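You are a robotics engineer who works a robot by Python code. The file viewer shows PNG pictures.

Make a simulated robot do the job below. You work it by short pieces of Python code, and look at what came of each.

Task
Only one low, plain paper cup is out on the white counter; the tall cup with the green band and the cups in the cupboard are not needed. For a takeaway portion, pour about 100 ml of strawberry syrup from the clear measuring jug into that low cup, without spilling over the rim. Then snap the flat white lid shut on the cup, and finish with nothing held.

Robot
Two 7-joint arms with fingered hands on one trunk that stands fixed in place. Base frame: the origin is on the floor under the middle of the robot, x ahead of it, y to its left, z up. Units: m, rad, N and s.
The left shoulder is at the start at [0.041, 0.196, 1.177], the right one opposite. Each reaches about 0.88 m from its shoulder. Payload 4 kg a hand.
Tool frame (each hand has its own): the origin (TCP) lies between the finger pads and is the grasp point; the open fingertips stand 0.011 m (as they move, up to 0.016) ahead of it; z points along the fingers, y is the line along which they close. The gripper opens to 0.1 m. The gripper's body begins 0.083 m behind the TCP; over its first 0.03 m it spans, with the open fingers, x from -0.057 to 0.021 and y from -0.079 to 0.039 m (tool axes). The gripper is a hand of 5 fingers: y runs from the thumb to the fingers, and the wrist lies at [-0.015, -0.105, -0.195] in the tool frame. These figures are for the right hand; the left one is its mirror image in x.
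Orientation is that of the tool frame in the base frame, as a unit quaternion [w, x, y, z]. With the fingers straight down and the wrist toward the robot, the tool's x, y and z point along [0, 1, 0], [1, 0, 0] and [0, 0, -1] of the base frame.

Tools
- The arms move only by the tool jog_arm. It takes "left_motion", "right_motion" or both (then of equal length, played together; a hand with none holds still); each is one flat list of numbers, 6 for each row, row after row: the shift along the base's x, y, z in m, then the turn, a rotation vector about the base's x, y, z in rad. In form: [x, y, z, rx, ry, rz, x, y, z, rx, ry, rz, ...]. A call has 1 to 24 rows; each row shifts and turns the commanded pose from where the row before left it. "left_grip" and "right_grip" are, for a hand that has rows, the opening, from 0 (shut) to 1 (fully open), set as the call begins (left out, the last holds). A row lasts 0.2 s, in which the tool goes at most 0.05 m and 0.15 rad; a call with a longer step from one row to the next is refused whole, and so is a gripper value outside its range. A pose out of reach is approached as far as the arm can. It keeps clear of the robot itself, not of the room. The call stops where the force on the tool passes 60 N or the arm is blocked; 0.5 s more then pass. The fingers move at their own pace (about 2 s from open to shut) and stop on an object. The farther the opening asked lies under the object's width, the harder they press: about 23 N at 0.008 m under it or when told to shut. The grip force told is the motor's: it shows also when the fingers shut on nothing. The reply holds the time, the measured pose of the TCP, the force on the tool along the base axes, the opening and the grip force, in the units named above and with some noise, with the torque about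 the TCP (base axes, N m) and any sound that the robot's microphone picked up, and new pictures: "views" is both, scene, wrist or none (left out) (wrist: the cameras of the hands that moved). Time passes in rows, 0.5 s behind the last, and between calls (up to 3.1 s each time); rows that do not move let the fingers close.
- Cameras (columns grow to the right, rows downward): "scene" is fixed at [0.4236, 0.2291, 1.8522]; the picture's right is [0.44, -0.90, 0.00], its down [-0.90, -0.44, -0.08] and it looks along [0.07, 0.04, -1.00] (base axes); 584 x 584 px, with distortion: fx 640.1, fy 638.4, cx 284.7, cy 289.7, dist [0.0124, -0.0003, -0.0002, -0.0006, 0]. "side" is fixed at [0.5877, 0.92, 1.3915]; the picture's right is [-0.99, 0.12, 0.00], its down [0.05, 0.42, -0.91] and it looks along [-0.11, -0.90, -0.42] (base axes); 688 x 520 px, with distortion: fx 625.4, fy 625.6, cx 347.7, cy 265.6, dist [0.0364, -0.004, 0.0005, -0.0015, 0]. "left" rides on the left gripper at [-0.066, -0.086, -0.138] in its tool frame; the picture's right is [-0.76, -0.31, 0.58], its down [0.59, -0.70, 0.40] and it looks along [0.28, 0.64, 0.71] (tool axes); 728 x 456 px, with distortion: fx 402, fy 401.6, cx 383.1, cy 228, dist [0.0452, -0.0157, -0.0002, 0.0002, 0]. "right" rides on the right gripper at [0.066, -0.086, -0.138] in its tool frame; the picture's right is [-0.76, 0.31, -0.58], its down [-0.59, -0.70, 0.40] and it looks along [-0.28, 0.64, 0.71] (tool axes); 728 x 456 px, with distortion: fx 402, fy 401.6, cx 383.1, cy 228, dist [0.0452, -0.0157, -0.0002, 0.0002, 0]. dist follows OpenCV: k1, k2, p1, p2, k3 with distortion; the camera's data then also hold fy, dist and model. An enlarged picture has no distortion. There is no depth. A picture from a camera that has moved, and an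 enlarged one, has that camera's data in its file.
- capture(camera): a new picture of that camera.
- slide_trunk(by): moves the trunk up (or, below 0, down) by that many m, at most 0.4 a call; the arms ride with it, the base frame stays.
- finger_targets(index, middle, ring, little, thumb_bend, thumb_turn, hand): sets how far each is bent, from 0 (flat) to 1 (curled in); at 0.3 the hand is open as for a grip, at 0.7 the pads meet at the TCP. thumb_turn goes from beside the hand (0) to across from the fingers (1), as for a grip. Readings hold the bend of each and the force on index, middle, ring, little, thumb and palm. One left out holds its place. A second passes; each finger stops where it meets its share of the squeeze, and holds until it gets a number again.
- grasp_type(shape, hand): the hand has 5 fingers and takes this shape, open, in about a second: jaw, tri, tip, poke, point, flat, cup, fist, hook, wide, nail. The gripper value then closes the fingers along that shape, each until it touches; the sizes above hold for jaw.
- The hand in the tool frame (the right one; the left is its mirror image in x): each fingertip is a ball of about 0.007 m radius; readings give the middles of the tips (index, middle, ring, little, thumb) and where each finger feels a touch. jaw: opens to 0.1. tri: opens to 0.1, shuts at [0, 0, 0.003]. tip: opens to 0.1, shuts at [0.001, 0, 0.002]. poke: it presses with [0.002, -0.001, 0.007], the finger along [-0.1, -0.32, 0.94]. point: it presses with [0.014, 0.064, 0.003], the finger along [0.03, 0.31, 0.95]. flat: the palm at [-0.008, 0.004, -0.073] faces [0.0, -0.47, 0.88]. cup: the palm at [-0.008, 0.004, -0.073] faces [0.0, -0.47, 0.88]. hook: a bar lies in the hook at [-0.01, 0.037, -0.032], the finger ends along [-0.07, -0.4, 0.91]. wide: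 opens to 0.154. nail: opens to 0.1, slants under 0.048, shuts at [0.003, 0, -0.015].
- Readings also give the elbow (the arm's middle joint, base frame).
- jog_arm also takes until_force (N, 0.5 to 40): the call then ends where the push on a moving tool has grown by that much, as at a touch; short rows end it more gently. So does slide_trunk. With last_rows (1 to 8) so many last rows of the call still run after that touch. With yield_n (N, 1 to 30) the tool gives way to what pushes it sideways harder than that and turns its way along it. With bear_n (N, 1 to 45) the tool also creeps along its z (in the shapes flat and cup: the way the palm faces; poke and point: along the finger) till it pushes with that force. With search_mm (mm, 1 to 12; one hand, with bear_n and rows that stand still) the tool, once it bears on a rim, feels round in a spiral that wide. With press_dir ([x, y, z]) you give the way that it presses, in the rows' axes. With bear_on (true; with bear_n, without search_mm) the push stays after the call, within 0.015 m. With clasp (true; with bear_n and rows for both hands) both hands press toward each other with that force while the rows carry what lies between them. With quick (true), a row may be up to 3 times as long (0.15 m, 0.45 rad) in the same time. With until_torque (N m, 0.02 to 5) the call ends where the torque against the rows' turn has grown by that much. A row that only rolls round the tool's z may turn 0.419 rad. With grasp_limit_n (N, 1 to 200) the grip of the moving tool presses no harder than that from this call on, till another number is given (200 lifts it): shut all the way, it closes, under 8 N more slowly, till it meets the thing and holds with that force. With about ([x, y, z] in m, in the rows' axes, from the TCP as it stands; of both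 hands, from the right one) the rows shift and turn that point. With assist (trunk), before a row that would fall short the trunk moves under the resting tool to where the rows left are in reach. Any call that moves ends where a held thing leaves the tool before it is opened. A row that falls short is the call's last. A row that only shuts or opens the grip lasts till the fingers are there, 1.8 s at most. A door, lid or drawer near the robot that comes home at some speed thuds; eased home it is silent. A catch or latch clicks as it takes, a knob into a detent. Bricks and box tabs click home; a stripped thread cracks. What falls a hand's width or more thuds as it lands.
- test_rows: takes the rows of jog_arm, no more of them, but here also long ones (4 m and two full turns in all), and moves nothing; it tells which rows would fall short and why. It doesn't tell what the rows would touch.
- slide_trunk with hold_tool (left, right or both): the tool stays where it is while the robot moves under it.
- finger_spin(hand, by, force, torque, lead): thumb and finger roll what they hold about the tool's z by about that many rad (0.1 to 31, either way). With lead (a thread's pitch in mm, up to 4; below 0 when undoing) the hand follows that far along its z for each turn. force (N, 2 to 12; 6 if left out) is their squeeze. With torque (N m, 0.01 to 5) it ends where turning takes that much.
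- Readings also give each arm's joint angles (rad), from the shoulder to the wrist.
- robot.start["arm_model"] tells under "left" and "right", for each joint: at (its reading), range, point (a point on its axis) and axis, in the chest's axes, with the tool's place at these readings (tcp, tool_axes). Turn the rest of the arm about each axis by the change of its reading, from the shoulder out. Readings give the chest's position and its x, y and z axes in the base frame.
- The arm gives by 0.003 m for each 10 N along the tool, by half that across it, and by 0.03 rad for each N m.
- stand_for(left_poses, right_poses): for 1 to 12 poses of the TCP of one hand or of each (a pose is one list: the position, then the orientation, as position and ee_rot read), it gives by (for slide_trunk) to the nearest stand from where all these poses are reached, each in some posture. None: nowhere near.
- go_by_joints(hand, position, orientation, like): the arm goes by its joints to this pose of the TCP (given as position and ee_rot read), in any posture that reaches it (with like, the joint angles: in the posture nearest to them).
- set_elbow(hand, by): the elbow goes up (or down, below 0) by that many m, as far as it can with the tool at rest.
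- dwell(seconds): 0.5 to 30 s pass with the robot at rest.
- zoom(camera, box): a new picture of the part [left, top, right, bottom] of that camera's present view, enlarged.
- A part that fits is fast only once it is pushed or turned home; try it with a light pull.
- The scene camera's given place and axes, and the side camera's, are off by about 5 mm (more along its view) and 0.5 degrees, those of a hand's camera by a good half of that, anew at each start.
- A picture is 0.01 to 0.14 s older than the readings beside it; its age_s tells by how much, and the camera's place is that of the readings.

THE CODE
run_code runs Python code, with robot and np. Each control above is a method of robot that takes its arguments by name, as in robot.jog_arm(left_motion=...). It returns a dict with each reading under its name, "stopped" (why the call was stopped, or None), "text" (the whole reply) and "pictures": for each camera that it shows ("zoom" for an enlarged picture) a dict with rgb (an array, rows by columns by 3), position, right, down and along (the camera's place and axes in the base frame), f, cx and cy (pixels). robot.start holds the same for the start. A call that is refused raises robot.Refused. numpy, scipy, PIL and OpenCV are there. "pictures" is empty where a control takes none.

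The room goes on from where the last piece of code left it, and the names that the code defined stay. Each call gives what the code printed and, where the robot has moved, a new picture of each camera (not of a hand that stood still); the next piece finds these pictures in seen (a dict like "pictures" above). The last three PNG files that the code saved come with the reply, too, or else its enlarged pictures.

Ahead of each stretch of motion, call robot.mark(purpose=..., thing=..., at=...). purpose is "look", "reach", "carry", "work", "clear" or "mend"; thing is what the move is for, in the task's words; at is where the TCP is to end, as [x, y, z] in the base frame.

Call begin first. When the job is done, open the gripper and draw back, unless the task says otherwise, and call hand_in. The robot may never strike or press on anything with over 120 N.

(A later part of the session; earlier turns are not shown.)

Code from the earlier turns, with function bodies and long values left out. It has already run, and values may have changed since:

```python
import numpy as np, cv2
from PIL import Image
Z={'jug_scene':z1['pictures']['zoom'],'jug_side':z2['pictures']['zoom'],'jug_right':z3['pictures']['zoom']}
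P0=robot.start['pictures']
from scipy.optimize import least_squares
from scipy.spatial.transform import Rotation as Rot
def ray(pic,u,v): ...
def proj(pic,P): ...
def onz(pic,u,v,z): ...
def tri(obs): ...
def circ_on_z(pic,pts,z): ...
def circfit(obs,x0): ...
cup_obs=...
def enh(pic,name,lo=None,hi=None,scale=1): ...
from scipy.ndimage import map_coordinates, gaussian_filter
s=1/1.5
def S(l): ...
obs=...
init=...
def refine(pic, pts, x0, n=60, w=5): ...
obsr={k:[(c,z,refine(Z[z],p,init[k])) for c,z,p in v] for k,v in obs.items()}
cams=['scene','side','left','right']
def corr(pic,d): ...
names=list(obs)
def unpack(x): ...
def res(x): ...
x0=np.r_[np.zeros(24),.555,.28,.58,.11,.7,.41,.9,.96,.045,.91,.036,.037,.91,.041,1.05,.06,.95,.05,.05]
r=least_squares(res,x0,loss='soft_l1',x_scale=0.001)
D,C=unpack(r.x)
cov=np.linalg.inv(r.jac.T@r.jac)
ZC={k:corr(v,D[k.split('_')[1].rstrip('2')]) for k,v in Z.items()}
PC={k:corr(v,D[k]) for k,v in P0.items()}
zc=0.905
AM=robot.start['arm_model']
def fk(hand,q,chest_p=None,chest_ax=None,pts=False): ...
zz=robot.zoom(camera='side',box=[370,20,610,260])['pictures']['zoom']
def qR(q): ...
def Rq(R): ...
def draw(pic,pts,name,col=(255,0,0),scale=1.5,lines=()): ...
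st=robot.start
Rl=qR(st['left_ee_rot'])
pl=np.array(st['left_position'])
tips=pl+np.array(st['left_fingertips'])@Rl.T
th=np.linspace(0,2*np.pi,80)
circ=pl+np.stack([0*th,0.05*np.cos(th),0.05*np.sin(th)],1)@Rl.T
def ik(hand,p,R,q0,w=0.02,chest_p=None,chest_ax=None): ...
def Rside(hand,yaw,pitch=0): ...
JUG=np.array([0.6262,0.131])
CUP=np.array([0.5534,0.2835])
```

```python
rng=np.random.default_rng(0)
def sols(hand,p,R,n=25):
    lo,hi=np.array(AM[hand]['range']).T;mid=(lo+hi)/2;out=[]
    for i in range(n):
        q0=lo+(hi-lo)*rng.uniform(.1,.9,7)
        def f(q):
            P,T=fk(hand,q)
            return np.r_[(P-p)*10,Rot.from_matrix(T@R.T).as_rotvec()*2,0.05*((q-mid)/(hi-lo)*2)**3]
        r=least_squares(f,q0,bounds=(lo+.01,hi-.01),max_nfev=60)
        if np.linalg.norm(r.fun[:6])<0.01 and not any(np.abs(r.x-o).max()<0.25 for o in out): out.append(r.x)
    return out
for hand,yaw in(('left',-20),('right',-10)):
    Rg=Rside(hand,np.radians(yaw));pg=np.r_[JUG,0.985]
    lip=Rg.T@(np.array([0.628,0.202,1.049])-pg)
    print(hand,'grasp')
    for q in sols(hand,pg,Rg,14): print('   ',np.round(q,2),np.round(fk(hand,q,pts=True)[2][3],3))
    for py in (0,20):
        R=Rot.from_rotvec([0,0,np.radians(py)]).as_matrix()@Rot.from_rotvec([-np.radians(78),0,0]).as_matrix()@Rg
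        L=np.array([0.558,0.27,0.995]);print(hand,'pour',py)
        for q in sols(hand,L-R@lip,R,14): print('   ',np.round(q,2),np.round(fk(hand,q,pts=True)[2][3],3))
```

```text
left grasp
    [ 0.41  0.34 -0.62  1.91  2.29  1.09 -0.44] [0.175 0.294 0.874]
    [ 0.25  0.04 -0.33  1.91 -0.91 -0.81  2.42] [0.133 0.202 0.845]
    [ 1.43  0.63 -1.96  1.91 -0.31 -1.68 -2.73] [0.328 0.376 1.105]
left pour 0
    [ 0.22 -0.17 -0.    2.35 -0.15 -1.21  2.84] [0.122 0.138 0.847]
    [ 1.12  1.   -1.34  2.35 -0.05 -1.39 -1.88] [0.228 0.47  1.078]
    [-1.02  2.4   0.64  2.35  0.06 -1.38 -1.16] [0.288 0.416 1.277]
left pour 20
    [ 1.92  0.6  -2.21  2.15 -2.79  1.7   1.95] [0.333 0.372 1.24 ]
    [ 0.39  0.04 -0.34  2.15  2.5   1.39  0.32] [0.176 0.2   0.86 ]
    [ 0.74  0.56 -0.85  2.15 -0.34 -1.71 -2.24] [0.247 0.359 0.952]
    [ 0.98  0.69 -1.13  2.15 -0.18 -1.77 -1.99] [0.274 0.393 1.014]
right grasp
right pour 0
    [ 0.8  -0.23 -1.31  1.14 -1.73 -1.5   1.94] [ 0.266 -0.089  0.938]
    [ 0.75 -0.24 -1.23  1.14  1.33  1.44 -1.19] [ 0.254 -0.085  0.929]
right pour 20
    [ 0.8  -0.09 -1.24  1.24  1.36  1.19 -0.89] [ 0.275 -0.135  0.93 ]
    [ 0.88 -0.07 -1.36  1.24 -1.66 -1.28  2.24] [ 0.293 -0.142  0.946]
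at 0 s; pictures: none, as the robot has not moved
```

```python
def Rz(d): return Rot.from_rotvec([0,0,np.radians(d)]).as_matrix()
def Rx(d): return Rot.from_rotvec([np.radians(d),0,0]).as_matrix()
def Ry(d): return Rot.from_rotvec([0,np.radians(d),0]).as_matrix()
def rows_of(p0,R0,poses):
    out=[]
    for p,R in poses:
        out+=list(np.array(p)-p0)+list(Rot.from_matrix(R@R0.T).as_rotvec());p0,R0=np.array(p),R
    return [float(a) for a in out]
LIP=np.array([0.628,0.202,1.049])
def plan(yaw,py,zg=0.985,tmax=85):
    Rg=Rside('left',np.radians(yaw));pg=np.r_[JUG,zg];lip=Rg.T@(LIP-pg)
    poses=[(pg+[-0.14,0.0,0.06],Rg),(pg+[-0.07,0,0.01],Rg),(pg,Rg),(pg+[0,0,0.05],Rg)]
    dirv=Rz(py)@[0,1,0]
    for tilt in(25,50,65,75,tmax):
        R=Rz(py)@Rx(-tilt)@Rg;L=np.r_[CUP,1.075-0.08*min(tilt,70)/70]-dirv*0.014
        poses.append((L-R@lip,R))
    return poses
p0=np.array(st['left_position']);R0=qR(st['left_ee_rot'])
for yaw,py in((-25,0),(-25,-20),(-25,20),(-30,-35)):
    r=robot.test_rows(left_motion=rows_of(p0,R0,plan(yaw,py)))
    print(yaw,py,r['text'])
print({k:v for k,v in r.items() if k!='text'})
```

```text
-25 0 left hand would fall short: row 1, 2 (row 1: joint 4 at its end (1 is at the shoulder); short by 0.167 m and 0.855 rad; another posture of the arm reaches the last pose; with assist the robot looks for a place from which the rows are in reach)
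left fingertips at the last pose, as now bent (base frame): [[0.574, 0.209, 1.01], [0.579, 0.192, 1.009], [0.575, 0.175, 1.004], [0.554, 0.161, 0.999], [0.529, 0.194, 1.113]]
-25 -20 left hand would fall short: row 1, 2 (row 1: joint 4 at its end (1 is at the shoulder); short by 0.167 m and 0.855 rad; another posture of the arm reaches the last pose; with assist the robot looks for a place from which the rows are in reach)
left fingertips at the last pose, as now bent (base frame): [[0.548, 0.206, 1.01], [0.546, 0.189, 1.009], [0.537, 0.174, 1.004], [0.513, 0.168, 0.999], [0.5, 0.207, 1.113]]
-25 20 left hand would fall short: row 1, 2, 7, 8, 9 (row 1: joint 4 at its end (1 is at the shoulder); short by 0.167 m and 0.855 rad; another posture of the arm reaches the last pose; with assist the robot looks for a place from which the rows are in reach)
left fingertips at the last pose, as now bent (base frame): [[0.598, 0.221, 1.01], [0.608, 0.206, 1.009], [0.611, 0.189, 1.004], [0.596, 0.169, 0.999], [0.561, 0.191, 1.113]]
-30 -35 left hand would fall short: row 1, 2 (row 1: joint 4 at its end (1 is at the shoulder); short by 0.155 m and 0.785 rad; another posture of the arm reaches the last pose; with assist the robot looks for a place from which the rows are in reach)
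left fingertips at the last pose, as now bent (base frame): [[0.531, 0.207, 1.012], [0.525, 0.191, 1.011], [0.513, 0.179, 1.007], [0.488, 0.179, 0.999], [0.479, 0.226, 1.111]]
{'stopped': None, 'left hand would fall short': 'row 1, 2 (row 1: joint 4 at its end (1 is at the shoulder); short by 0.155 m and 0.785 rad; another posture of the arm reaches the last pose; with assist the robot looks for a place from which the rows are in reach)', 'left fingertips at the last pose, as now bent (base frame)': [[0.531, 0.207, 1.012], [0.525, 0.191, 1.011], [0.513, 0.179, 1.007], [0.488, 0.179, 0.999], [0.479, 0.226, 1.111]], 'pictures': {}}
at 0 s; pictures: scene, side
```

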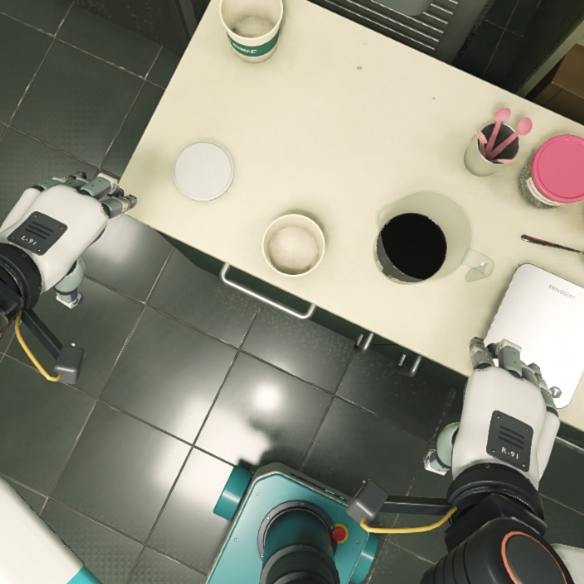

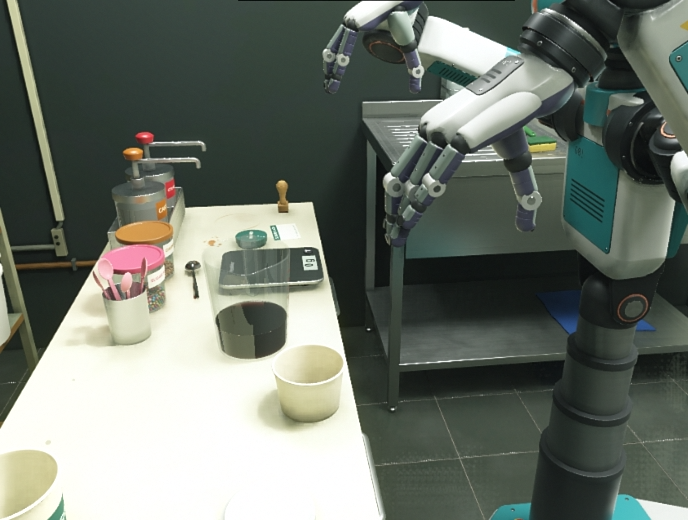

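```python
zs=corr(zz,D['side'])
def intool(u,v,xt):
    o,d=ray(zs,(u+.5)/1.5-.5,(v+.5)/1.5-.5);o=Rl.T@(o-pl);d=Rl.T@d
    return o+d*(xt-o[0])/d[0]
for nm,xt,L in (('little',0.046,[(415,398),(345,542),(288,600),(248,659)]),('ring',0.028,[(350,382),(262,545),(213,714)]),('middle',0.011,[(300,358),(213,538),(205,635),(203,702)]),('thumb',0.0,[(575,385),(605,455),(650,582),(631,668)])):
    print(nm,[np.round(intool(u,v,xt),3).tolist() for u,v in L])
# retained volume of the jug against tilt
def jug_grid(r0=0.0475,r1=0.0575,H=0.139,h=0.0015):
    g=np.arange(-0.075,0.075,h)+h/2;zg=np.arange(0,H,h)+h/2
    X,Y,Zg=np.meshgrid(g,g,zg,indexing='ij');m=np.hypot(X,Y)<r0+(r1-r0)*Zg/H
    return Y[m],Zg[m],h**3*1e6
Yj,Zj,dv=jug_grid()
print('V now',(Zj<0.038).sum()*dv,'full',len(Zj)*dv)
for t in range(60,92,2):
    a=np.radians(t);hh=Zj*np.cos(a)-Yj*np.sin(a)
    print(t,[int((hh<0.139*np.cos(a)-rl*np.sin(a)).sum()*dv) for rl in(0.0575,0.069)],end=' | ')
print()
def cupvol(h,r0=0.0362,r1=0.0420,H=0.0545):
    r=r0+(r1-r0)*h/H;return np.pi*h*(r0*r0+r0*r+r*r)/3*1e6
print([(h,round(cupvol(h/1000))) for h in range(5,56,5)])
```

```text
little [[0.046, 0.02, -0.081], [0.046, 0.033, -0.049], [0.046, 0.045, -0.035], [0.046, 0.054, -0.022]]
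ring [[0.028, 0.029, -0.08], [0.028, 0.048, -0.043], [0.028, 0.058, -0.001]]
middle [[0.011, 0.037, -0.082], [0.011, 0.056, -0.039], [0.011, 0.057, -0.014], [0.011, 0.057, 0.003]]
thumb [[0.0, -0.034, -0.071], [0.0, -0.044, -0.054], [0.0, -0.06, -0.02], [0.0, -0.058, 0.003]]
V now 281.205 full 1212.3
60 [363, 239] | 62 [321, 201] | 64 [282, 166] | 66 [244, 133] | 68 [208, 104] | 70 [174, 77] | 72 [142, 53] | 74 [113, 34] | 76 [85, 17] | 78 [61, 6] | 80 [40, 0] | 82 [21, 0] | 84 [7, 0] | 86 [0, 0] | 88 [0, 0] | 90 [0, 0] | 
[(5, 21), (10, 42), (15, 65), (20, 87), (25, 111), (30, 135), (35, 159), (40, 185), (45, 211), (50, 238), (55, 265)]
at 0 s; pictures: none, as the robot has not moved
```

```python
from scipy.interpolate import CubicSpline
def hand_pts(open_w):
    # left hand, spheres (x,y,z,r) in the tool frame
    a=(open_w-0.1)/0.054
    L=lambda p,q:np.array(p)+(np.array(q)-np.array(p))*a
    ch=[]
    for x in(-0.008,0.011,0.028):
        ch.append(([[x,0.035,-0.082],L([x,0.056,-0.04],[x,0.066,-0.048]),L([x,0.057,0.002],[x,0.084,-0.013])],0.009))
        ch.append(([[x,0.033,-0.084],[x,-0.045,-0.128]],0.013))
    ch.append(([[0.046,0.02,-0.081],L([0.046,0.033,-0.049],[0.046,0.045,-0.057]),L([0.045,0.054,-0.021],[0.045,0.077,-0.037])],0.009))
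    ch.append(([[0.044,0.018,-0.083],[0.044,-0.04,-0.115]],0.014))
    ch.append(([[0,-0.04,-0.1],[0,-0.034,-0.071]],0.018))
    ch.append(([[0,-0.034,-0.071],L([0,-0.044,-0.054],[0,-0.05,-0.056]),L([0,-0.06,-0.02],[0,-0.078,-0.032]),L([0,-0.058,0.003],[0,-0.085,-0.012])],0.01))
    ch.append(([[0.015,-0.068,-0.145],[0.015,-0.105,-0.195]],0.043))
    ch.append(([[-0.066,-0.086,-0.138],[-0.066,-0.095,-0.15]],0.022))
    out=[]
    for pts,r in ch:
        pts=[np.array(p,float) for p in pts]
        for p,q in zip(pts[:-1],pts[1:]):
            for t in np.linspace(0,1,8): out.append([*(p+(q-p)*t),r])
    return np.array(out)
def d_cone(P,c,z0,z1,r0,r1):
    z=np.clip(P[:,2],z0,z1);r=r0+(r1-r0)*(z-z0)/(z1-z0)
    dr=np.linalg.norm(P[:,:2]-c,axis=1)-r
    return np.where(dr>0,np.hypot(dr,P[:,2]-z),np.where(P[:,2]>z1,P[:,2]-z1,dr))
def d_box(P,lo,hi): return np.linalg.norm(np.maximum(0,np.maximum(np.array(lo)-P,P-np.array(hi))),axis=1)
def clear(p,R,w):
    H=hand_pts(w);P=p+H[:,:3]@R.T;r=H[:,3]
    return np.round([(d_cone(P,CUP,zc,0.966,0.037,0.045)-r).min(),(d_cone(P,JUG,zc,1.05,0.0496,0.0595)-r).min(),
        (d_box(P,[0.614,0.03,0.93],[0.638,0.043,1.04])-r).min(),(d_box(P,[0.496,-1,0],[1,0.572,zc])-r).min()],3)
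YAW=-20;Rg=Rside('left',np.radians(YAW));pg=np.r_[JUG,0.981]+Rg[:,2]*0.003
pre=np.array([0.548,0.143,1.005])
def smooth(t): return t*t*(3-2*t)
def path(p0,R0,way,R1,n,rot_end=1.0,ease=True):
    W=np.array([p0]+list(way));d=np.r_[0,np.cumsum(np.linalg.norm(np.diff(W,axis=0),axis=1))];d/=d[-1]
    cs=CubicSpline(d,W,bc_type='natural');rv=Rot.from_matrix(R1@R0.T).as_rotvec();out=[]
    for i in range(1,n+1):
        t=i/n;e=0.4*t+0.6*smooth(t) if ease else t
        out.append((cs(e),Rot.from_rotvec(rv*min(1,e/rot_end)).as_matrix()@R0))
    return out
app=path(p0,R0,[[0.535,0.31,1.12],[0.545,0.19,1.05],pre],Rg,20,0.95)
fin=path(pre,Rg,[[0.59,0.138,0.988],pg],Rg,6)
q=np.array(st['left_joint angles'])
for p,R in app+fin:
    q,e=ik('left',p,R,q);print(np.round(p,3),clear(p,R,0.154),np.round(q,2))
rows=rows_of(p0,R0,app);A=np.array(rows).reshape(-1,6);print(np.linalg.norm(A[:,:3],axis=1).max(),np.linalg.norm(A[:,3:],axis=1).max())
lipt=Rg.T@(LIP-pg)
def pourpose(tilt,L,py=0): 
    R=Rz(py)@Rx(-tilt)@Rg;return (np.array(L)-R@lipt,R)
rest=[(pg,Rg),(pg+[0,0,0.04],Rg),pourpose(30,[0.57,0.25,1.05]),pourpose(55,[0.553,0.265,1.01]),pourpose(75,[0.553,0.265,1.0])]
print(robot.test_rows(left_motion=rows_of(p0,R0,app[1::2]+rest))['text'])
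```

```text
[0.441 0.443 1.199] [0.264 0.302 0.432 0.299] [ 1.01  1.28 -0.08  1.85  1.36 -1.84  0.34]
[0.449 0.435 1.194] [0.258 0.294 0.425 0.295] [ 0.95  1.27 -0.03  1.87  1.35 -1.79  0.41]
[0.46  0.424 1.187] [0.252 0.285 0.416 0.289] [ 0.87  1.25  0.02  1.9   1.33 -1.74  0.48]
[0.471 0.411 1.179] [0.245 0.274 0.406 0.282] [ 0.8   1.21  0.08  1.94  1.29 -1.69  0.57]
[0.484 0.397 1.17 ] [0.234 0.263 0.395 0.27 ] [ 0.72  1.16  0.14  1.99  1.24 -1.64  0.66]
[0.496 0.382 1.16 ] [0.211 0.25  0.383 0.253] [ 0.66  1.1   0.18  2.04  1.17 -1.59  0.76]
[0.509 0.364 1.15 ] [0.188 0.236 0.354 0.236] [ 0.6   1.03  0.2   2.09  1.07 -1.53  0.87]
[0.52  0.346 1.139] [0.167 0.206 0.324 0.22 ] [ 0.54  0.95  0.22  2.15  0.96 -1.49  0.98]
[0.529 0.326 1.128] [0.149 0.176 0.293 0.205] [ 0.49  0.85  0.21  2.21  0.83 -1.44  1.09]
[0.537 0.304 1.117] [0.135 0.147 0.262 0.191] [ 0.44  0.75  0.19  2.28  0.68 -1.4   1.2 ]
[0.541 0.282 1.106] [0.125 0.122 0.232 0.178] [ 0.4   0.64  0.16  2.33  0.51 -1.36  1.3 ]
[0.543 0.26  1.094] [0.119 0.099 0.204 0.166] [ 0.35  0.52  0.11  2.38  0.33 -1.31  1.39]
[0.544 0.238 1.082] [0.096 0.082 0.179 0.155] [ 0.29  0.39  0.05  2.4   0.14 -1.24  1.46]
[0.545 0.218 1.07 ] [0.076 0.07  0.158 0.137] [ 0.23  0.25 -0.    2.41 -0.05 -1.15  1.53]
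[0.545 0.199 1.057] [0.055 0.063 0.139 0.116] [ 0.17  0.12 -0.05  2.39 -0.22 -1.04  1.6 ]
[0.545 0.183 1.044] [0.036 0.061 0.125 0.097] [ 0.11  0.   -0.09  2.35 -0.38 -0.92  1.68]
[0.546 0.17  1.032] [0.018 0.061 0.114 0.078] [ 0.06 -0.12 -0.11  2.31 -0.52 -0.79  1.76]
[0.547 0.159 1.021] [0.002 0.06  0.105 0.062] [ 0.02 -0.23 -0.11  2.26 -0.64 -0.67  1.84]
[0.547 0.15  1.012] [-0.003  0.053  0.101  0.052] [-0.   -0.27 -0.11  2.23 -0.69 -0.62  1.87]
[0.548 0.143 1.005] [0.004 0.048 0.099 0.045] [-0.01 -0.3  -0.12  2.21 -0.73 -0.58  1.88]
[0.557 0.142 1.001] [0.004 0.043 0.09  0.039] [ 0.   -0.3  -0.11  2.17 -0.73 -0.57  1.89]
[0.571 0.141 0.995] [0.007 0.036 0.076 0.032] [ 0.04 -0.31 -0.09  2.12 -0.75 -0.54  1.91]
[0.588 0.138 0.989] [0.014 0.029 0.06  0.026] [ 0.08 -0.32 -0.07  2.05 -0.76 -0.52  1.93]
[0.605 0.135 0.985] [0.023 0.023 0.042 0.022] [ 0.12 -0.33 -0.05  1.99 -0.79 -0.49  1.94]
[0.62  0.132 0.982] [0.031 0.012 0.027 0.019] [ 0.16 -0.35 -0.03  1.93 -0.81 -0.47  1.96]
[0.629 0.13  0.981] [0.036 0.003 0.018 0.018] [ 0.19 -0.36 -0.02  1.9  -0.82 -0.46  1.97]
0.02541345497751746 0.13011163291836042
every row is in reach
left fingertips at the last pose, as now bent (base frame): [[0.572, 0.199, 1.003], [0.577, 0.183, 0.998], [0.573, 0.167, 0.991], [0.552, 0.153, 0.985], [0.536, 0.165, 1.105]]
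at 0 s; pictures: scene, side
```

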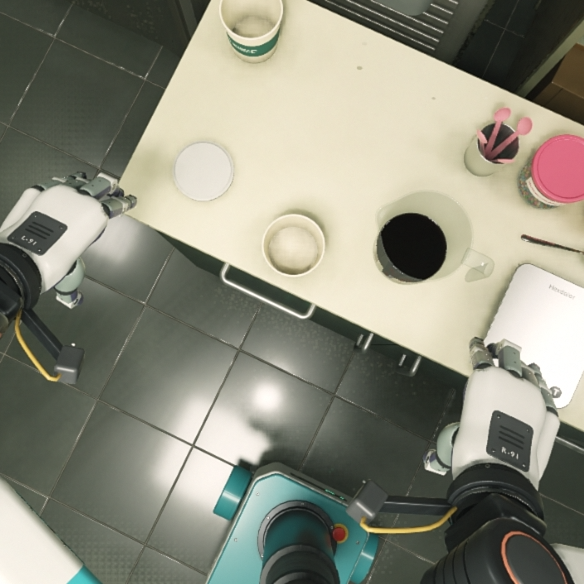

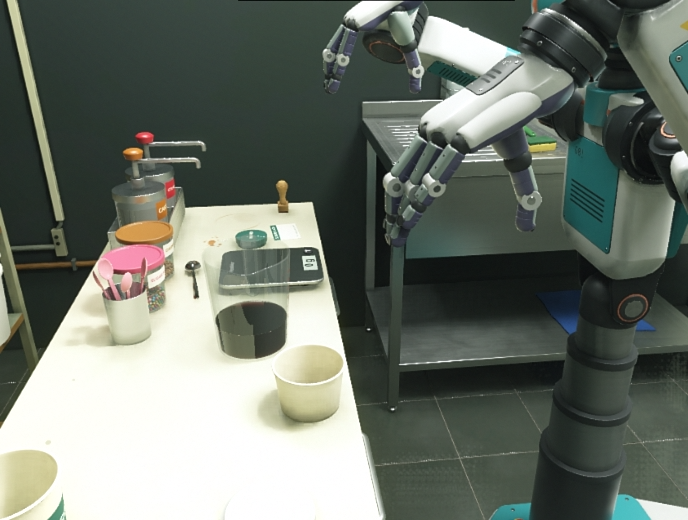

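```python
def clear(p,R,w):
    H=hand_pts(w);P=p+H[:,:3]@R.T;r=H[:,3]
    dj=np.minimum(d_cone(P,JUG,zc,1.05,0.0496,0.0595),d_cone(P,JUG+[0.001,0.05],1.015,1.05,0.008,0.022))
    return np.round([(d_cone(P,CUP,zc,0.966,0.037,0.045)-r).min(),(dj-r).min(),
        (d_box(P,[0.614,0.03,0.93],[0.638,0.043,1.04])-r).min(),(d_box(P,[0.496,-1,0],[1,0.572,zc])-r).min()],3)
pre=np.array([0.568,0.138,1.022])
app=path(p0,R0,[[0.54,0.31,1.13],[0.562,0.19,1.07],pre],Rg,20,0.95)
fin=path(pre,Rg,[[0.598,0.134,0.994],pg],Rg,6)
for p,R in app[10:]+fin: print(np.round(p,3),clear(p,R,0.154))
print(robot.test_rows(left_motion=rows_of(p0,R0,app[1::2]+rest))['text'])
print(robot.test_rows(left_motion=rows_of(p0,R0,app))['text'])
```

```text
[0.549 0.28  1.117] [0.134 0.118 0.228 0.189]
[0.554 0.257 1.107] [0.131 0.094 0.198 0.179]
[0.557 0.234 1.097] [0.111 0.074 0.171 0.169]
[0.56  0.213 1.085] [0.092 0.059 0.147 0.153]
[0.562 0.195 1.073] [0.072 0.049 0.126 0.132]
[0.563 0.179 1.061] [0.052 0.044 0.108 0.111]
[0.565 0.165 1.049] [0.034 0.043 0.095 0.093]
[0.566 0.154 1.038] [0.019 0.042 0.086 0.076]
[0.567 0.145 1.029] [0.011 0.038 0.081 0.066]
[0.568 0.138 1.022] [0.01  0.032 0.078 0.059]
[0.574 0.137 1.016] [0.009 0.03  0.073 0.053]
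[0.583 0.136 1.006] [0.013 0.026 0.063 0.043]
[0.595 0.134 0.996] [0.019 0.023 0.051 0.033]
[0.609 0.133 0.988] [0.026 0.02  0.038 0.025]
[0.621 0.131 0.984] [0.032 0.011 0.025 0.021]
[0.629 0.13  0.981] [0.036 0.003 0.018 0.018]
every row is in reach
left fingertips at the last pose, as now bent (base frame): [[0.572, 0.199, 1.003], [0.577, 0.183, 0.998], [0.573, 0.167, 0.991], [0.552, 0.153, 0.985], [0.536, 0.166, 1.105]]
every row is in reach
left fingertips at the last pose, as now bent (base frame): [[0.586, 0.189, 1.027], [0.59, 0.189, 1.01], [0.587, 0.192, 0.993], [0.565, 0.194, 0.978], [0.55, 0.082, 1.021]]
at 0 s; pictures: scene, side
```

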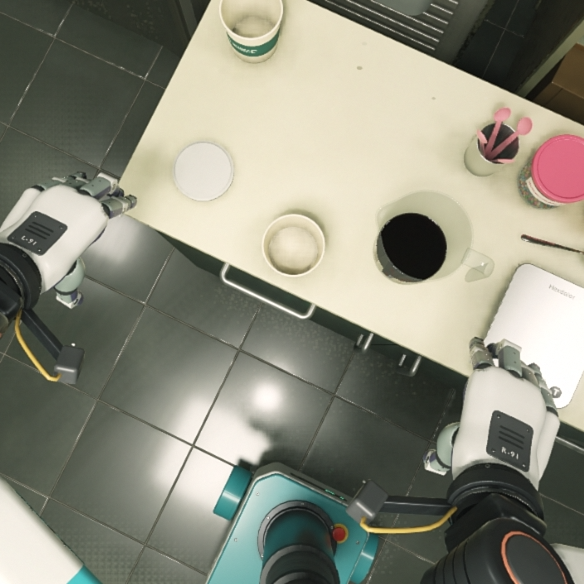

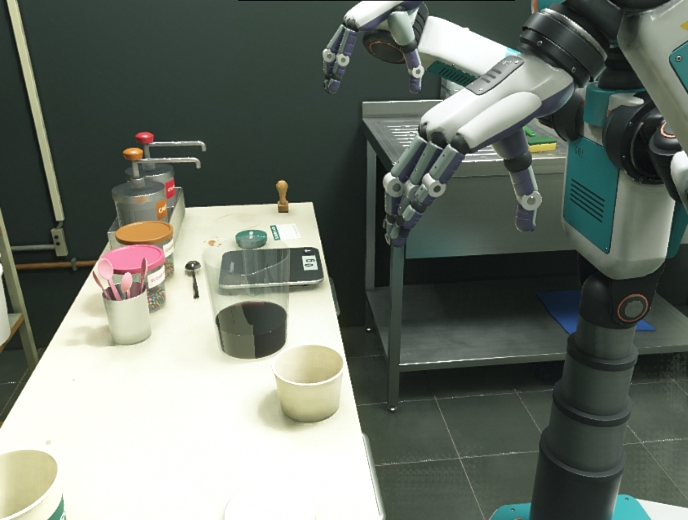

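```python
cmd={'p':p0.copy(),'R':R0.copy()}
last={}
def show(r):
    global last;last=r
    p=np.array(r['left_position']);R=qR(r['left_ee_rot'])
    print('t',r['t'],'stop',r['stopped'],'p',np.round(p,4),'dp mm',np.round((p-cmd['p'])*1000,1),'dR deg',np.round(np.degrees(Rot.from_matrix(R@cmd['R'].T).as_rotvec()),2))
    print('  F',r['left_ft_force'],'M',r['left_moment'],'w',r['left_grip_width'],'gf',r['left_grip_force'],'ff',r['left_finger forces'])
    print('  q',r['left_joint angles'],'elbow',r['left_elbow'],'chest',r['chest position'])
    extra={k:v for k,v in r.items() if k not in st and k not in('pictures',)}
    if extra: print('  ',extra)
def go(poses,quiet=False,**kw):
    r=robot.jog_arm(left_motion=rows_of(cmd['p'],cmd['R'],poses),**kw)
    cmd['p'],cmd['R']=np.array(poses[-1][0]),poses[-1][1]
    if not quiet or r['stopped']: show(r)
    return r
pre=np.array([0.573,0.133,1.03])
app=path(p0,R0,[[0.54,0.31,1.135],[0.564,0.19,1.078],pre],Rg,20,0.95)
print(np.min([clear(p,R,0.154) for p,R in app],0))
robot.mark(purpose='reach',thing='clear measuring jug',at=[float(a) for a in pg])
r=robot.grasp_type(shape='wide',hand='left');show(r);print(r['left_fingertips'],r['left_bend'])
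r=go(app,left_grip=1.0)
```

```text
[0.02  0.025 0.073 0.067]
t 0.9 stop None p [0.4344 0.4498 1.2032] dp mm [ 0.   0.  -0.2] dR deg [-0.08  0.08  0.  ]
  F [0.0, 0.3, 0.2] M [0.03, -0.04, -0.03] w 0.1522 gf 0.1 ff [0.0, 0.0, 0.0, 0.1, 0.1, 0.0]
  q [1.061, 1.281, -0.11, 1.833, 1.363, -1.873, 0.297] elbow [0.141, 0.5227, 1.1472] chest [0.0229, 0.001, 1.1781]
[[-0.0059, 0.0815, -0.019], [0.0115, 0.0816, -0.0139], [0.0283, 0.0804, -0.0164], [0.0469, 0.0724, -0.0373], [0.0008, -0.0851, -0.0132]] [0.11, 0.15, 0.12, 0.01, 0.0, 1.0]
t 5.4 stop None p [0.572  0.1303 1.0303] dp mm [-1.  -2.7  0.3] dR deg [-0.19 -0.13 -0.04]
  F [-0.3, -0.6, 0.1] M [0.03, 0.01, -0.03] w 0.1538 gf 0.1 ff [0.0, 0.0, 0.0, 0.1, 0.0, 0.0]
  q [0.253, 0.209, -0.469, 2.164, -0.827, -1.077, 2.405] elbow [0.13, 0.255, 0.8494] chest [0.023, 0.0008, 1.1782]
   {"left joints allow a turn about the tool's z of": [6.109, -1.571]}
at 5 s; pictures: scene, left, side
```

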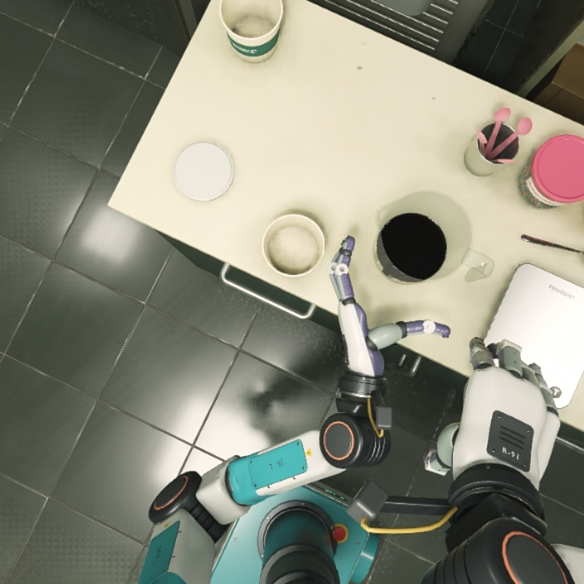

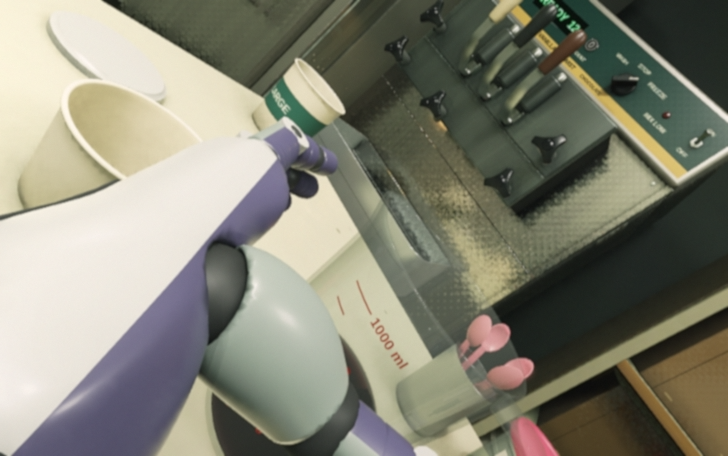

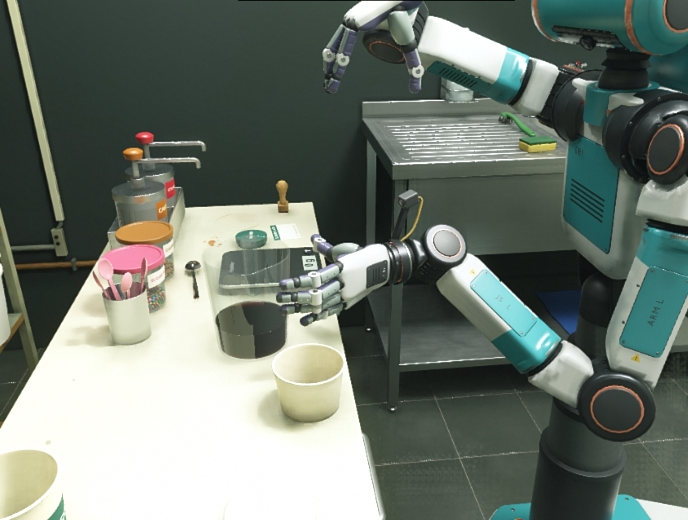

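```python
r=robot.dwell(seconds=2);show(r);F_empty=np.array(r['left_ft_force'])
def zoomc(cam,box): return corr(robot.zoom(camera=cam,box=box)['pictures']['zoom'],D[cam])
def ring(c,z,rad,n=80):
    th=np.linspace(0,2*np.pi,n);return np.stack([c[0]+rad*np.cos(th),c[1]+rad*np.sin(th),z+0*th],1)
def tipsw(r): return np.array(r['left_position'])+np.array(r['left_fingertips'])@qR(r['left_ee_rot']).T
rings=[ring(C[k][:2],C[k][2],C[k][3]) for k in('cup_rim','jug_rim','liq','jug_bot','lid_top')]
a=zoomc('scene',[250,160,500,410]);draw(a,tipsw(r),'a.png',lines=rings)
b=zoomc('side',[190,220,420,430]);draw(b,tipsw(r),'b.png',lines=rings)
draw(seen['left'],tipsw(r),'c.png',lines=rings)
print(robot.test_rows(left_motion=rows_of(cmd['p'],cmd['R'],rest))['text'])
```

```text
t 7.4 stop None p [0.5719 0.1304 1.0302] dp mm [-1.1 -2.6  0.2] dR deg [-0.25 -0.04 -0.11]
  F [0.8, 0.1, 0.9] M [0.01, 0.01, -0.02] w 0.1538 gf 0.0 ff [0.0, 0.0, 0.0, 0.0, 0.1, 0.0]
  q [0.253, 0.211, -0.469, 2.166, -0.826, -1.077, 2.403] elbow [0.1297, 0.2548, 0.8476] chest [0.023, 0.0008, 1.1782]
   {'left_mean force': [0.05, 0.05, -0.12], 'right_mean force': [0.1, -0.08, -0.19]}
every row is in reach
left fingertips at the last pose, as now bent (base frame): [[0.562, 0.207, 0.972], [0.567, 0.191, 0.967], [0.563, 0.175, 0.96], [0.539, 0.157, 0.956], [0.511, 0.16, 1.124]]
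at 7 s; pictures: scene, side, a.png, b.png, c.png
```

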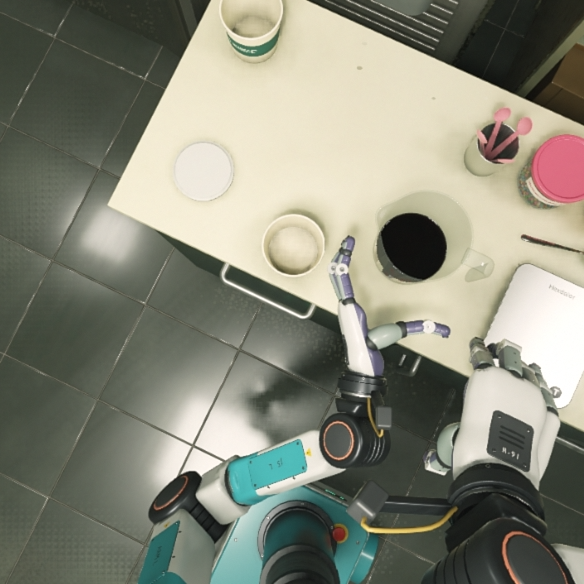

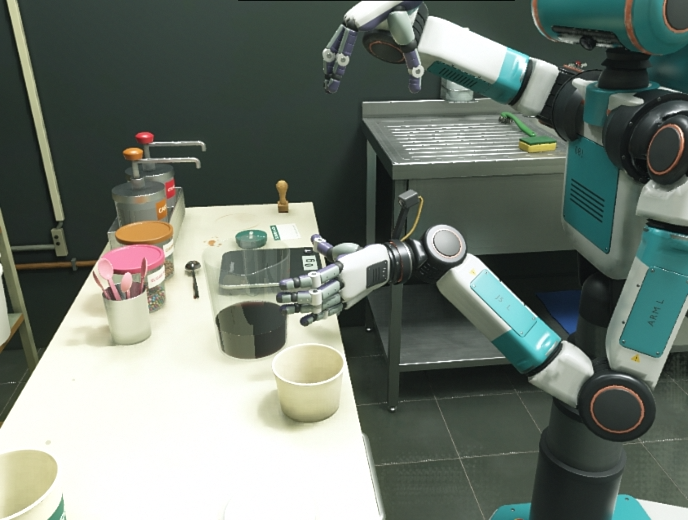

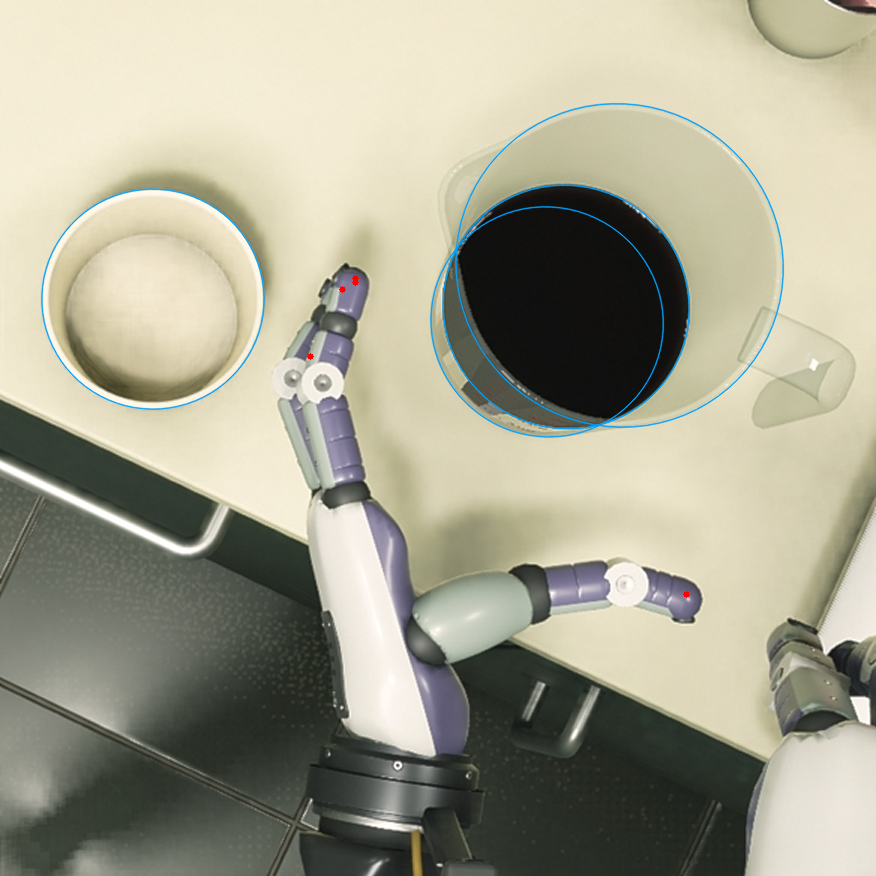

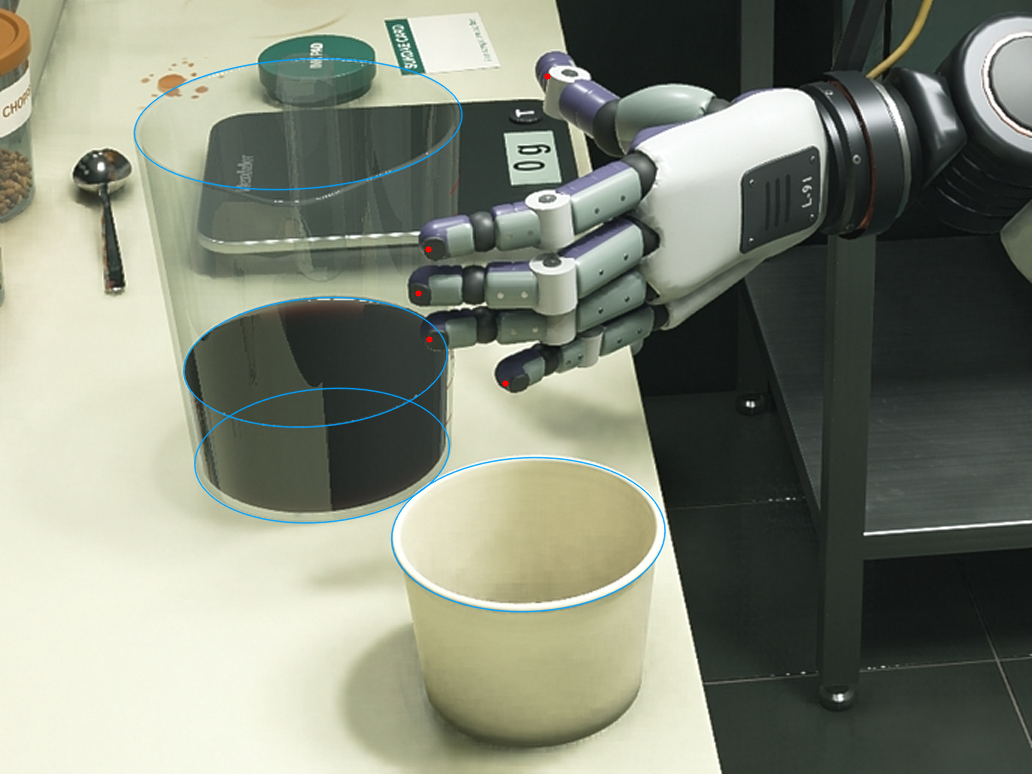

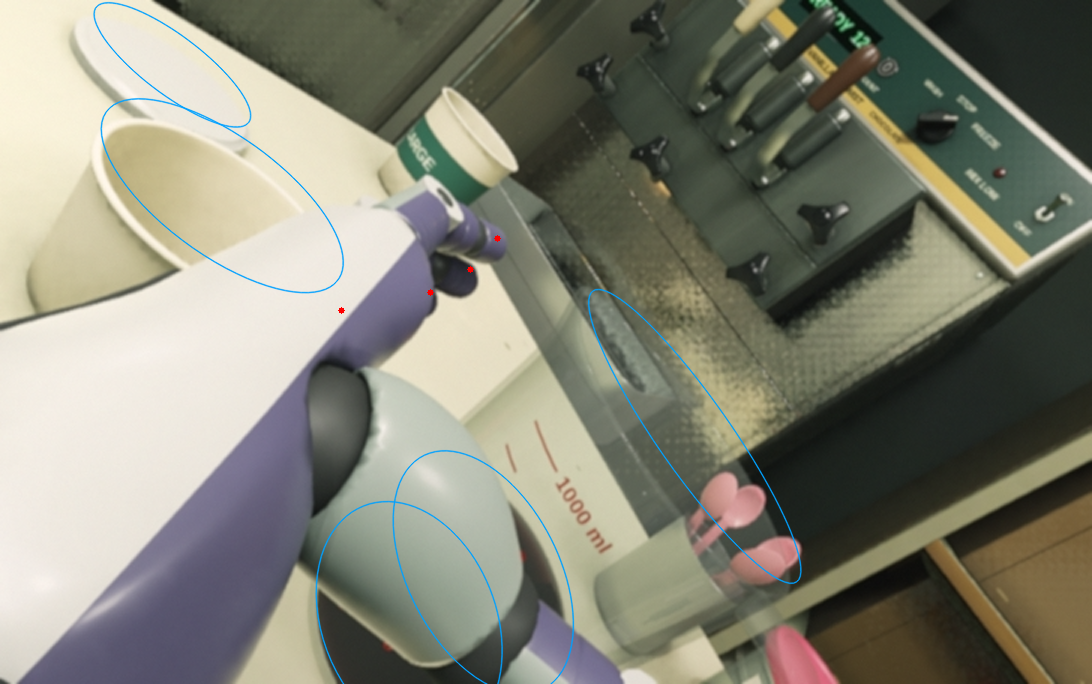

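```python
Z['a_left']=robot.zoom(camera='left',box=[0,0,240,230])['pictures']['zoom']
Z['tips_scene']=robot.zoom(camera='scene',box=[320,215,465,360])['pictures']['zoom']
Z['tips_side']=robot.zoom(camera='side',box=[255,225,385,330])['pictures']['zoom']
r1=r
draw(Z['a_left'],[],'a.png',scale=1.5)
draw(corr(Z['tips_scene'],D['scene']),tipsw(r),'b.png')
draw(corr(Z['tips_side'],D['side']),tipsw(r),'c.png')
print({k:v for k,v in Z['a_left'].items() if k!='rgb'},{k:v for k,v in seen['left'].items() if k!='rgb'})
```

```text
{'position': array([0.4107, 0.0975, 1.0947]), 'right': array([ 0.4358, -0.4843,  0.7587]), 'down': array([ 0.1321, -0.7993, -0.5862]), 'along': array([ 0.8904,  0.3556, -0.2843]), 'f': 805.3, 'cx': 752.2, 'cy': 449.3, 'age_s': 0.032} {'position': array([0.4107, 0.0975, 1.0947]), 'right': array([ 0.4358, -0.4843,  0.7587]), 'down': array([ 0.1321, -0.7993, -0.5862]), 'along': array([ 0.8904,  0.3556, -0.2843]), 'f': 402.0, 'cx': 383.1, 'cy': 228.0, 'fy': 401.6, 'dist': array([ 0.0452, -0.0157, -0.0002,  0.0002,  0.    ]), 'model': 'radial', 'age_s': 0.032}
at 7 s; pictures: a.png, b.png, c.png
```

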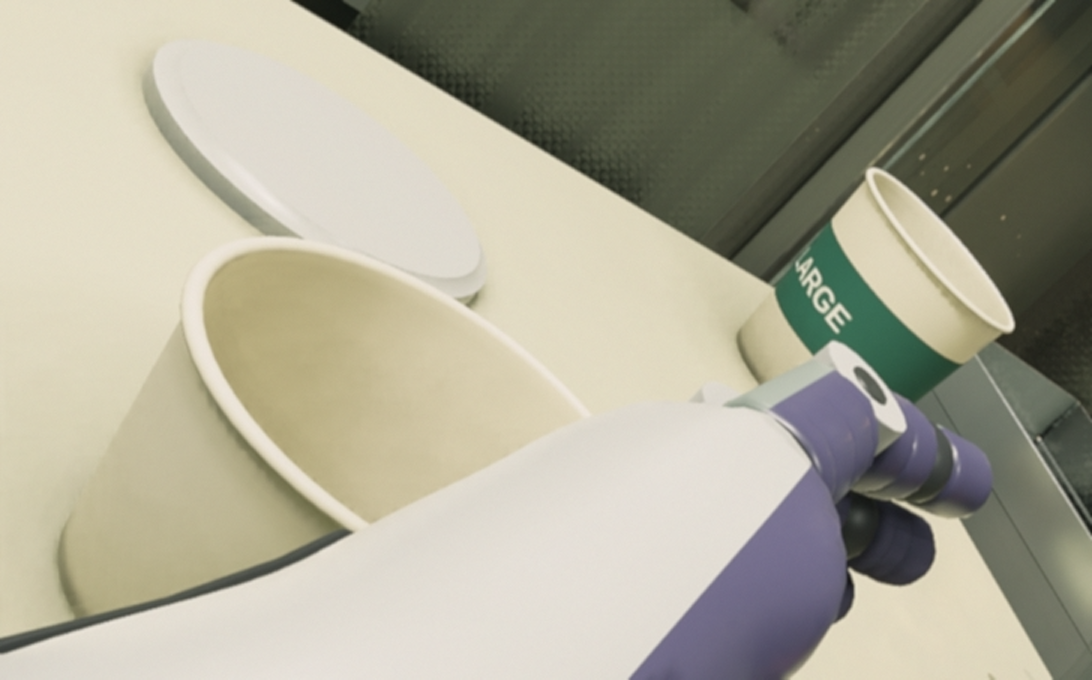

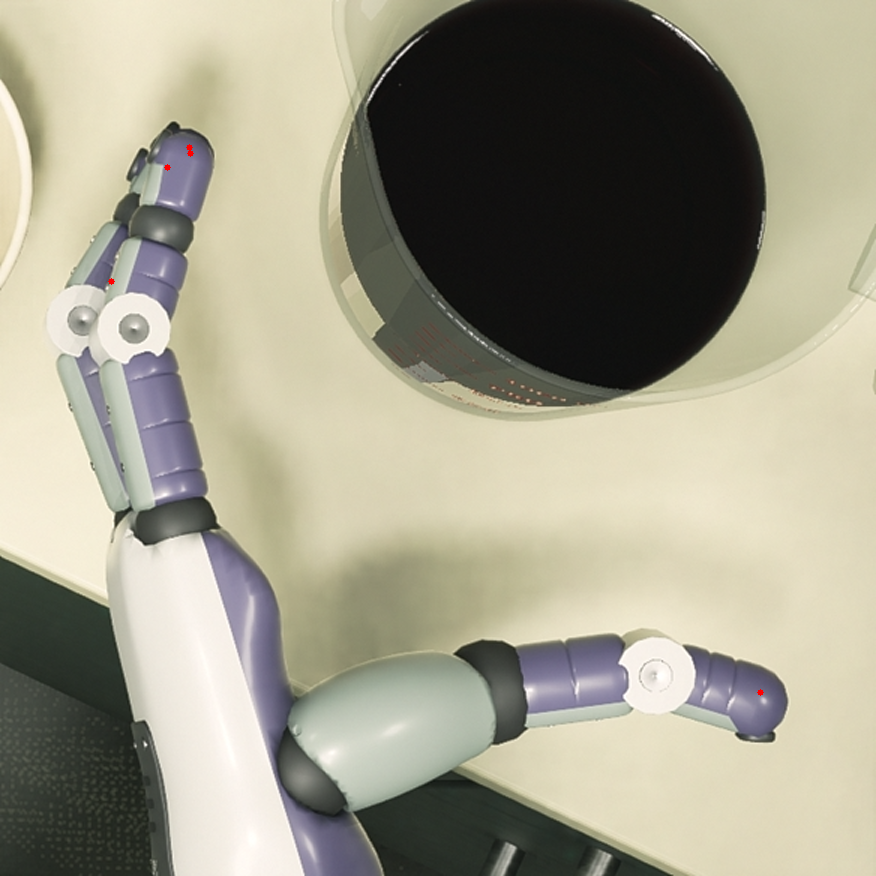

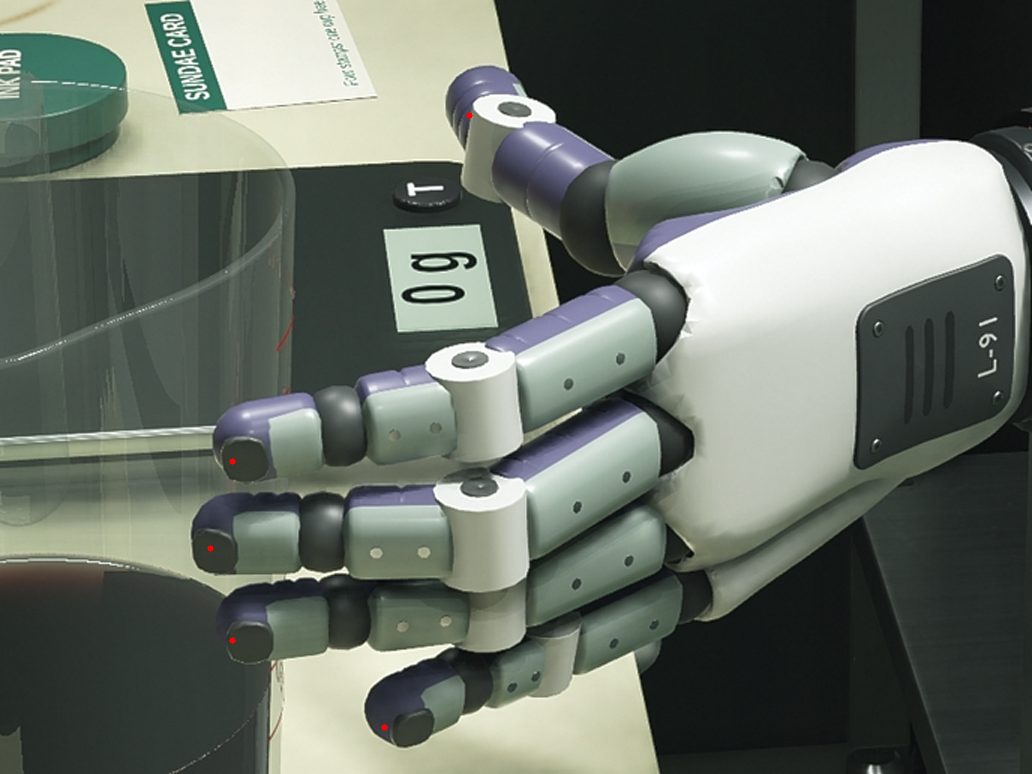

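```python
def corr2(pic,d):
    # correction given in the camera's own axes
    A=np.stack([pic['right'],pic['down'],pic['along']],1)
    return corr(pic,np.r_[A@d[:3],A@d[3:]])
obsr['cup_rim'].append(('left','a_left',refine(Z['a_left'],S([(182,305),(270,237),(400,270),(500,331),(230,422),(300,492),(207,256)]),[.553,.283,.961,.045])))
obsr['lid_top'].append(('left','a_left',S([(163,62),(200,42),(300,86),(400,162),(478,252),(440,277),(260,184),(195,122)])))
obsr['cup_bot'].append(('left','a_left',S([(60,560),(70,603)])))
T1=tipsw(r1)
pt_obs=[('scene','tips_scene',T1[0],(186*s,157*s)),('scene','tips_scene',T1[4],(759*s,699*s)),
        ('side','tips_side',T1[0],(245*s,437*s)),('side','tips_side',T1[1],(224*s,532*s)),('side','tips_side',T1[2],(247*s,622*s)),('side','tips_side',T1[3],(396*s,712*s)),('side','tips_side',T1[4],(480*s,100*s))]
def res(x):
    D,C=unpack(x);out=[]
    for k in names:
        for c,z,pts in obsr[k]:
            pic=corr2(Z[z],D[c]);cc=C[k]
            sg=0.0005 if z!='a_left' else 0.001
            for u,v in pts:
                out.append((np.linalg.norm(onz(pic,u,v,cc[2])[:2]-cc[:2])-cc[3])/sg)
    for c,z,P,uv in pt_obs:
        pic=corr2(Z[z],D[c]);dist=np.linalg.norm(P-pic['position'])
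        out+=list((proj(pic,P)[0]-uv)/pic['f']*dist/0.0015)
    for c in cams:
        sp,sr=(0.004,0.006) if c in('scene','side') else (0.0022,0.0035)
        out+=list(D[c][:3]/sp)+list(D[c][3:]/sr)
    return np.array(out)
rr=least_squares(res,np.r_[np.zeros(24),r.x[24:]] if hasattr(r,'x') else np.r_[np.zeros(24),.553,.283,.626,.131,.605,.458,.9,.96,.045,.906,.036,.037,.91,.041,1.045,.06,.944,.05,.05],loss='soft_l1',x_scale=0.001)
D,C=unpack(rr.x)
for k in D: print(k,np.round(D[k],4))
for k in C: print(k,np.round(C[k],4))
print(np.round(rr.fun,1))
def zoomc(cam,box): return corr2(robot.zoom(camera=cam,box=box)['pictures']['zoom'],D[cam])
ZC={k:corr2(v,D[k.split('_')[1].rstrip('2')]) for k,v in Z.items()}
print('spout',tri([(ZC['jug_scene'],100*s,233*s),(ZC['jug_side2'],478*s,253*s),(ZC['jug_right2'],312*s,56*s)]))
```

```text
scene [-0.0006 -0.0032 -0.0008  0.0032 -0.002   0.0079]
side [ 0.0006  0.001  -0.0014  0.0011  0.0046 -0.0024]
left [ 0.0009 -0.0026  0.0015 -0.0002  0.0032  0.0064]
right [-0.0032  0.0006  0.0074 -0.0026 -0.0016 -0.001 ]
cup_rim [0.5556 0.2825 0.9617 0.0447]
cup_in [0.5556 0.2825 0.9068 0.0364]
cup_bot [0.5556 0.2825 0.9018 0.0367]
lid_top [0.6078 0.4574 0.91   0.0416]
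jug_rim [0.6285 0.1295 1.0456 0.0596]
liq [0.6285 0.1295 0.9442 0.0504]
jug_bot [0.6285 0.1295 0.9018 0.0497]
[-0.6 -0.8 -0.2 -0.3 -0.9 -0.3 -0.3 -0.3  0.1  2.7 -0.5  2.1 -1.   0.4
  1.1 -3.5 -0.5  0.1 -0.1  0.5 -0.3 -0.   0.2  0.5 -0.   0.1  0.1 -0.3
  0.1  2.6 -0.4 -0.2  0.4  0.9  1.5  0.6  0.6 -0.4 -0.4 -0.   0.4 -0.3
 -0.   0.1 -0.2 -0.6  0.2  0.3  0.4  0.1  0.1  0.4  1.7  2.4  0.3 -1.6
 -1.   0.8 -0.5 -0.3 -0.2 -0.8 -0.8  0.2 -0.  -0.1  0.4  0.  -0.3  2.2
  0.9 -1.9 -0.8 -0.4 -0.9 -0.   0.6  0.3 -0.2  0.5  2.2  0.2 -7.1 -9.8
  1.2 -0.2 -1.   0.8  0.  -0.3 -0.2  0.6 -0.3  0.4  0.8 -0.9  0.2 -0.6
  0.2  0.6 -0.4  0.4  0.6 -2.1  0.3 -0.1  0.8  0.4  0.5  0.1 -0.3 -4.6
  0.7 -1.5 -1.6  0.3 -0.4  0.1  0.4 -0.  -0.   0.2  0.1  0.1  0.7 -0.2
 -0.7 -0.4  0.3 -0.   0.1 -0.4  0.  -0.7 -0.4 -0.1  0.7 -0.1 -0.2 -0.3
  0.   0.  -0.3 -0.3 -0.  -0.2 -0.8 -0.2  0.5 -0.3  1.3  0.2  0.3 -0.3
  0.2  0.8 -0.4  0.4 -1.2  0.7 -0.   0.9  1.8 -1.5  0.3  3.4 -0.7 -0.5
 -0.3]
spout (array([0.63032586, 0.20061843, 1.04449814]), [0.0007, 0.0004, 0.0009])
at 7 s; pictures: none, as the robot has not moved
```

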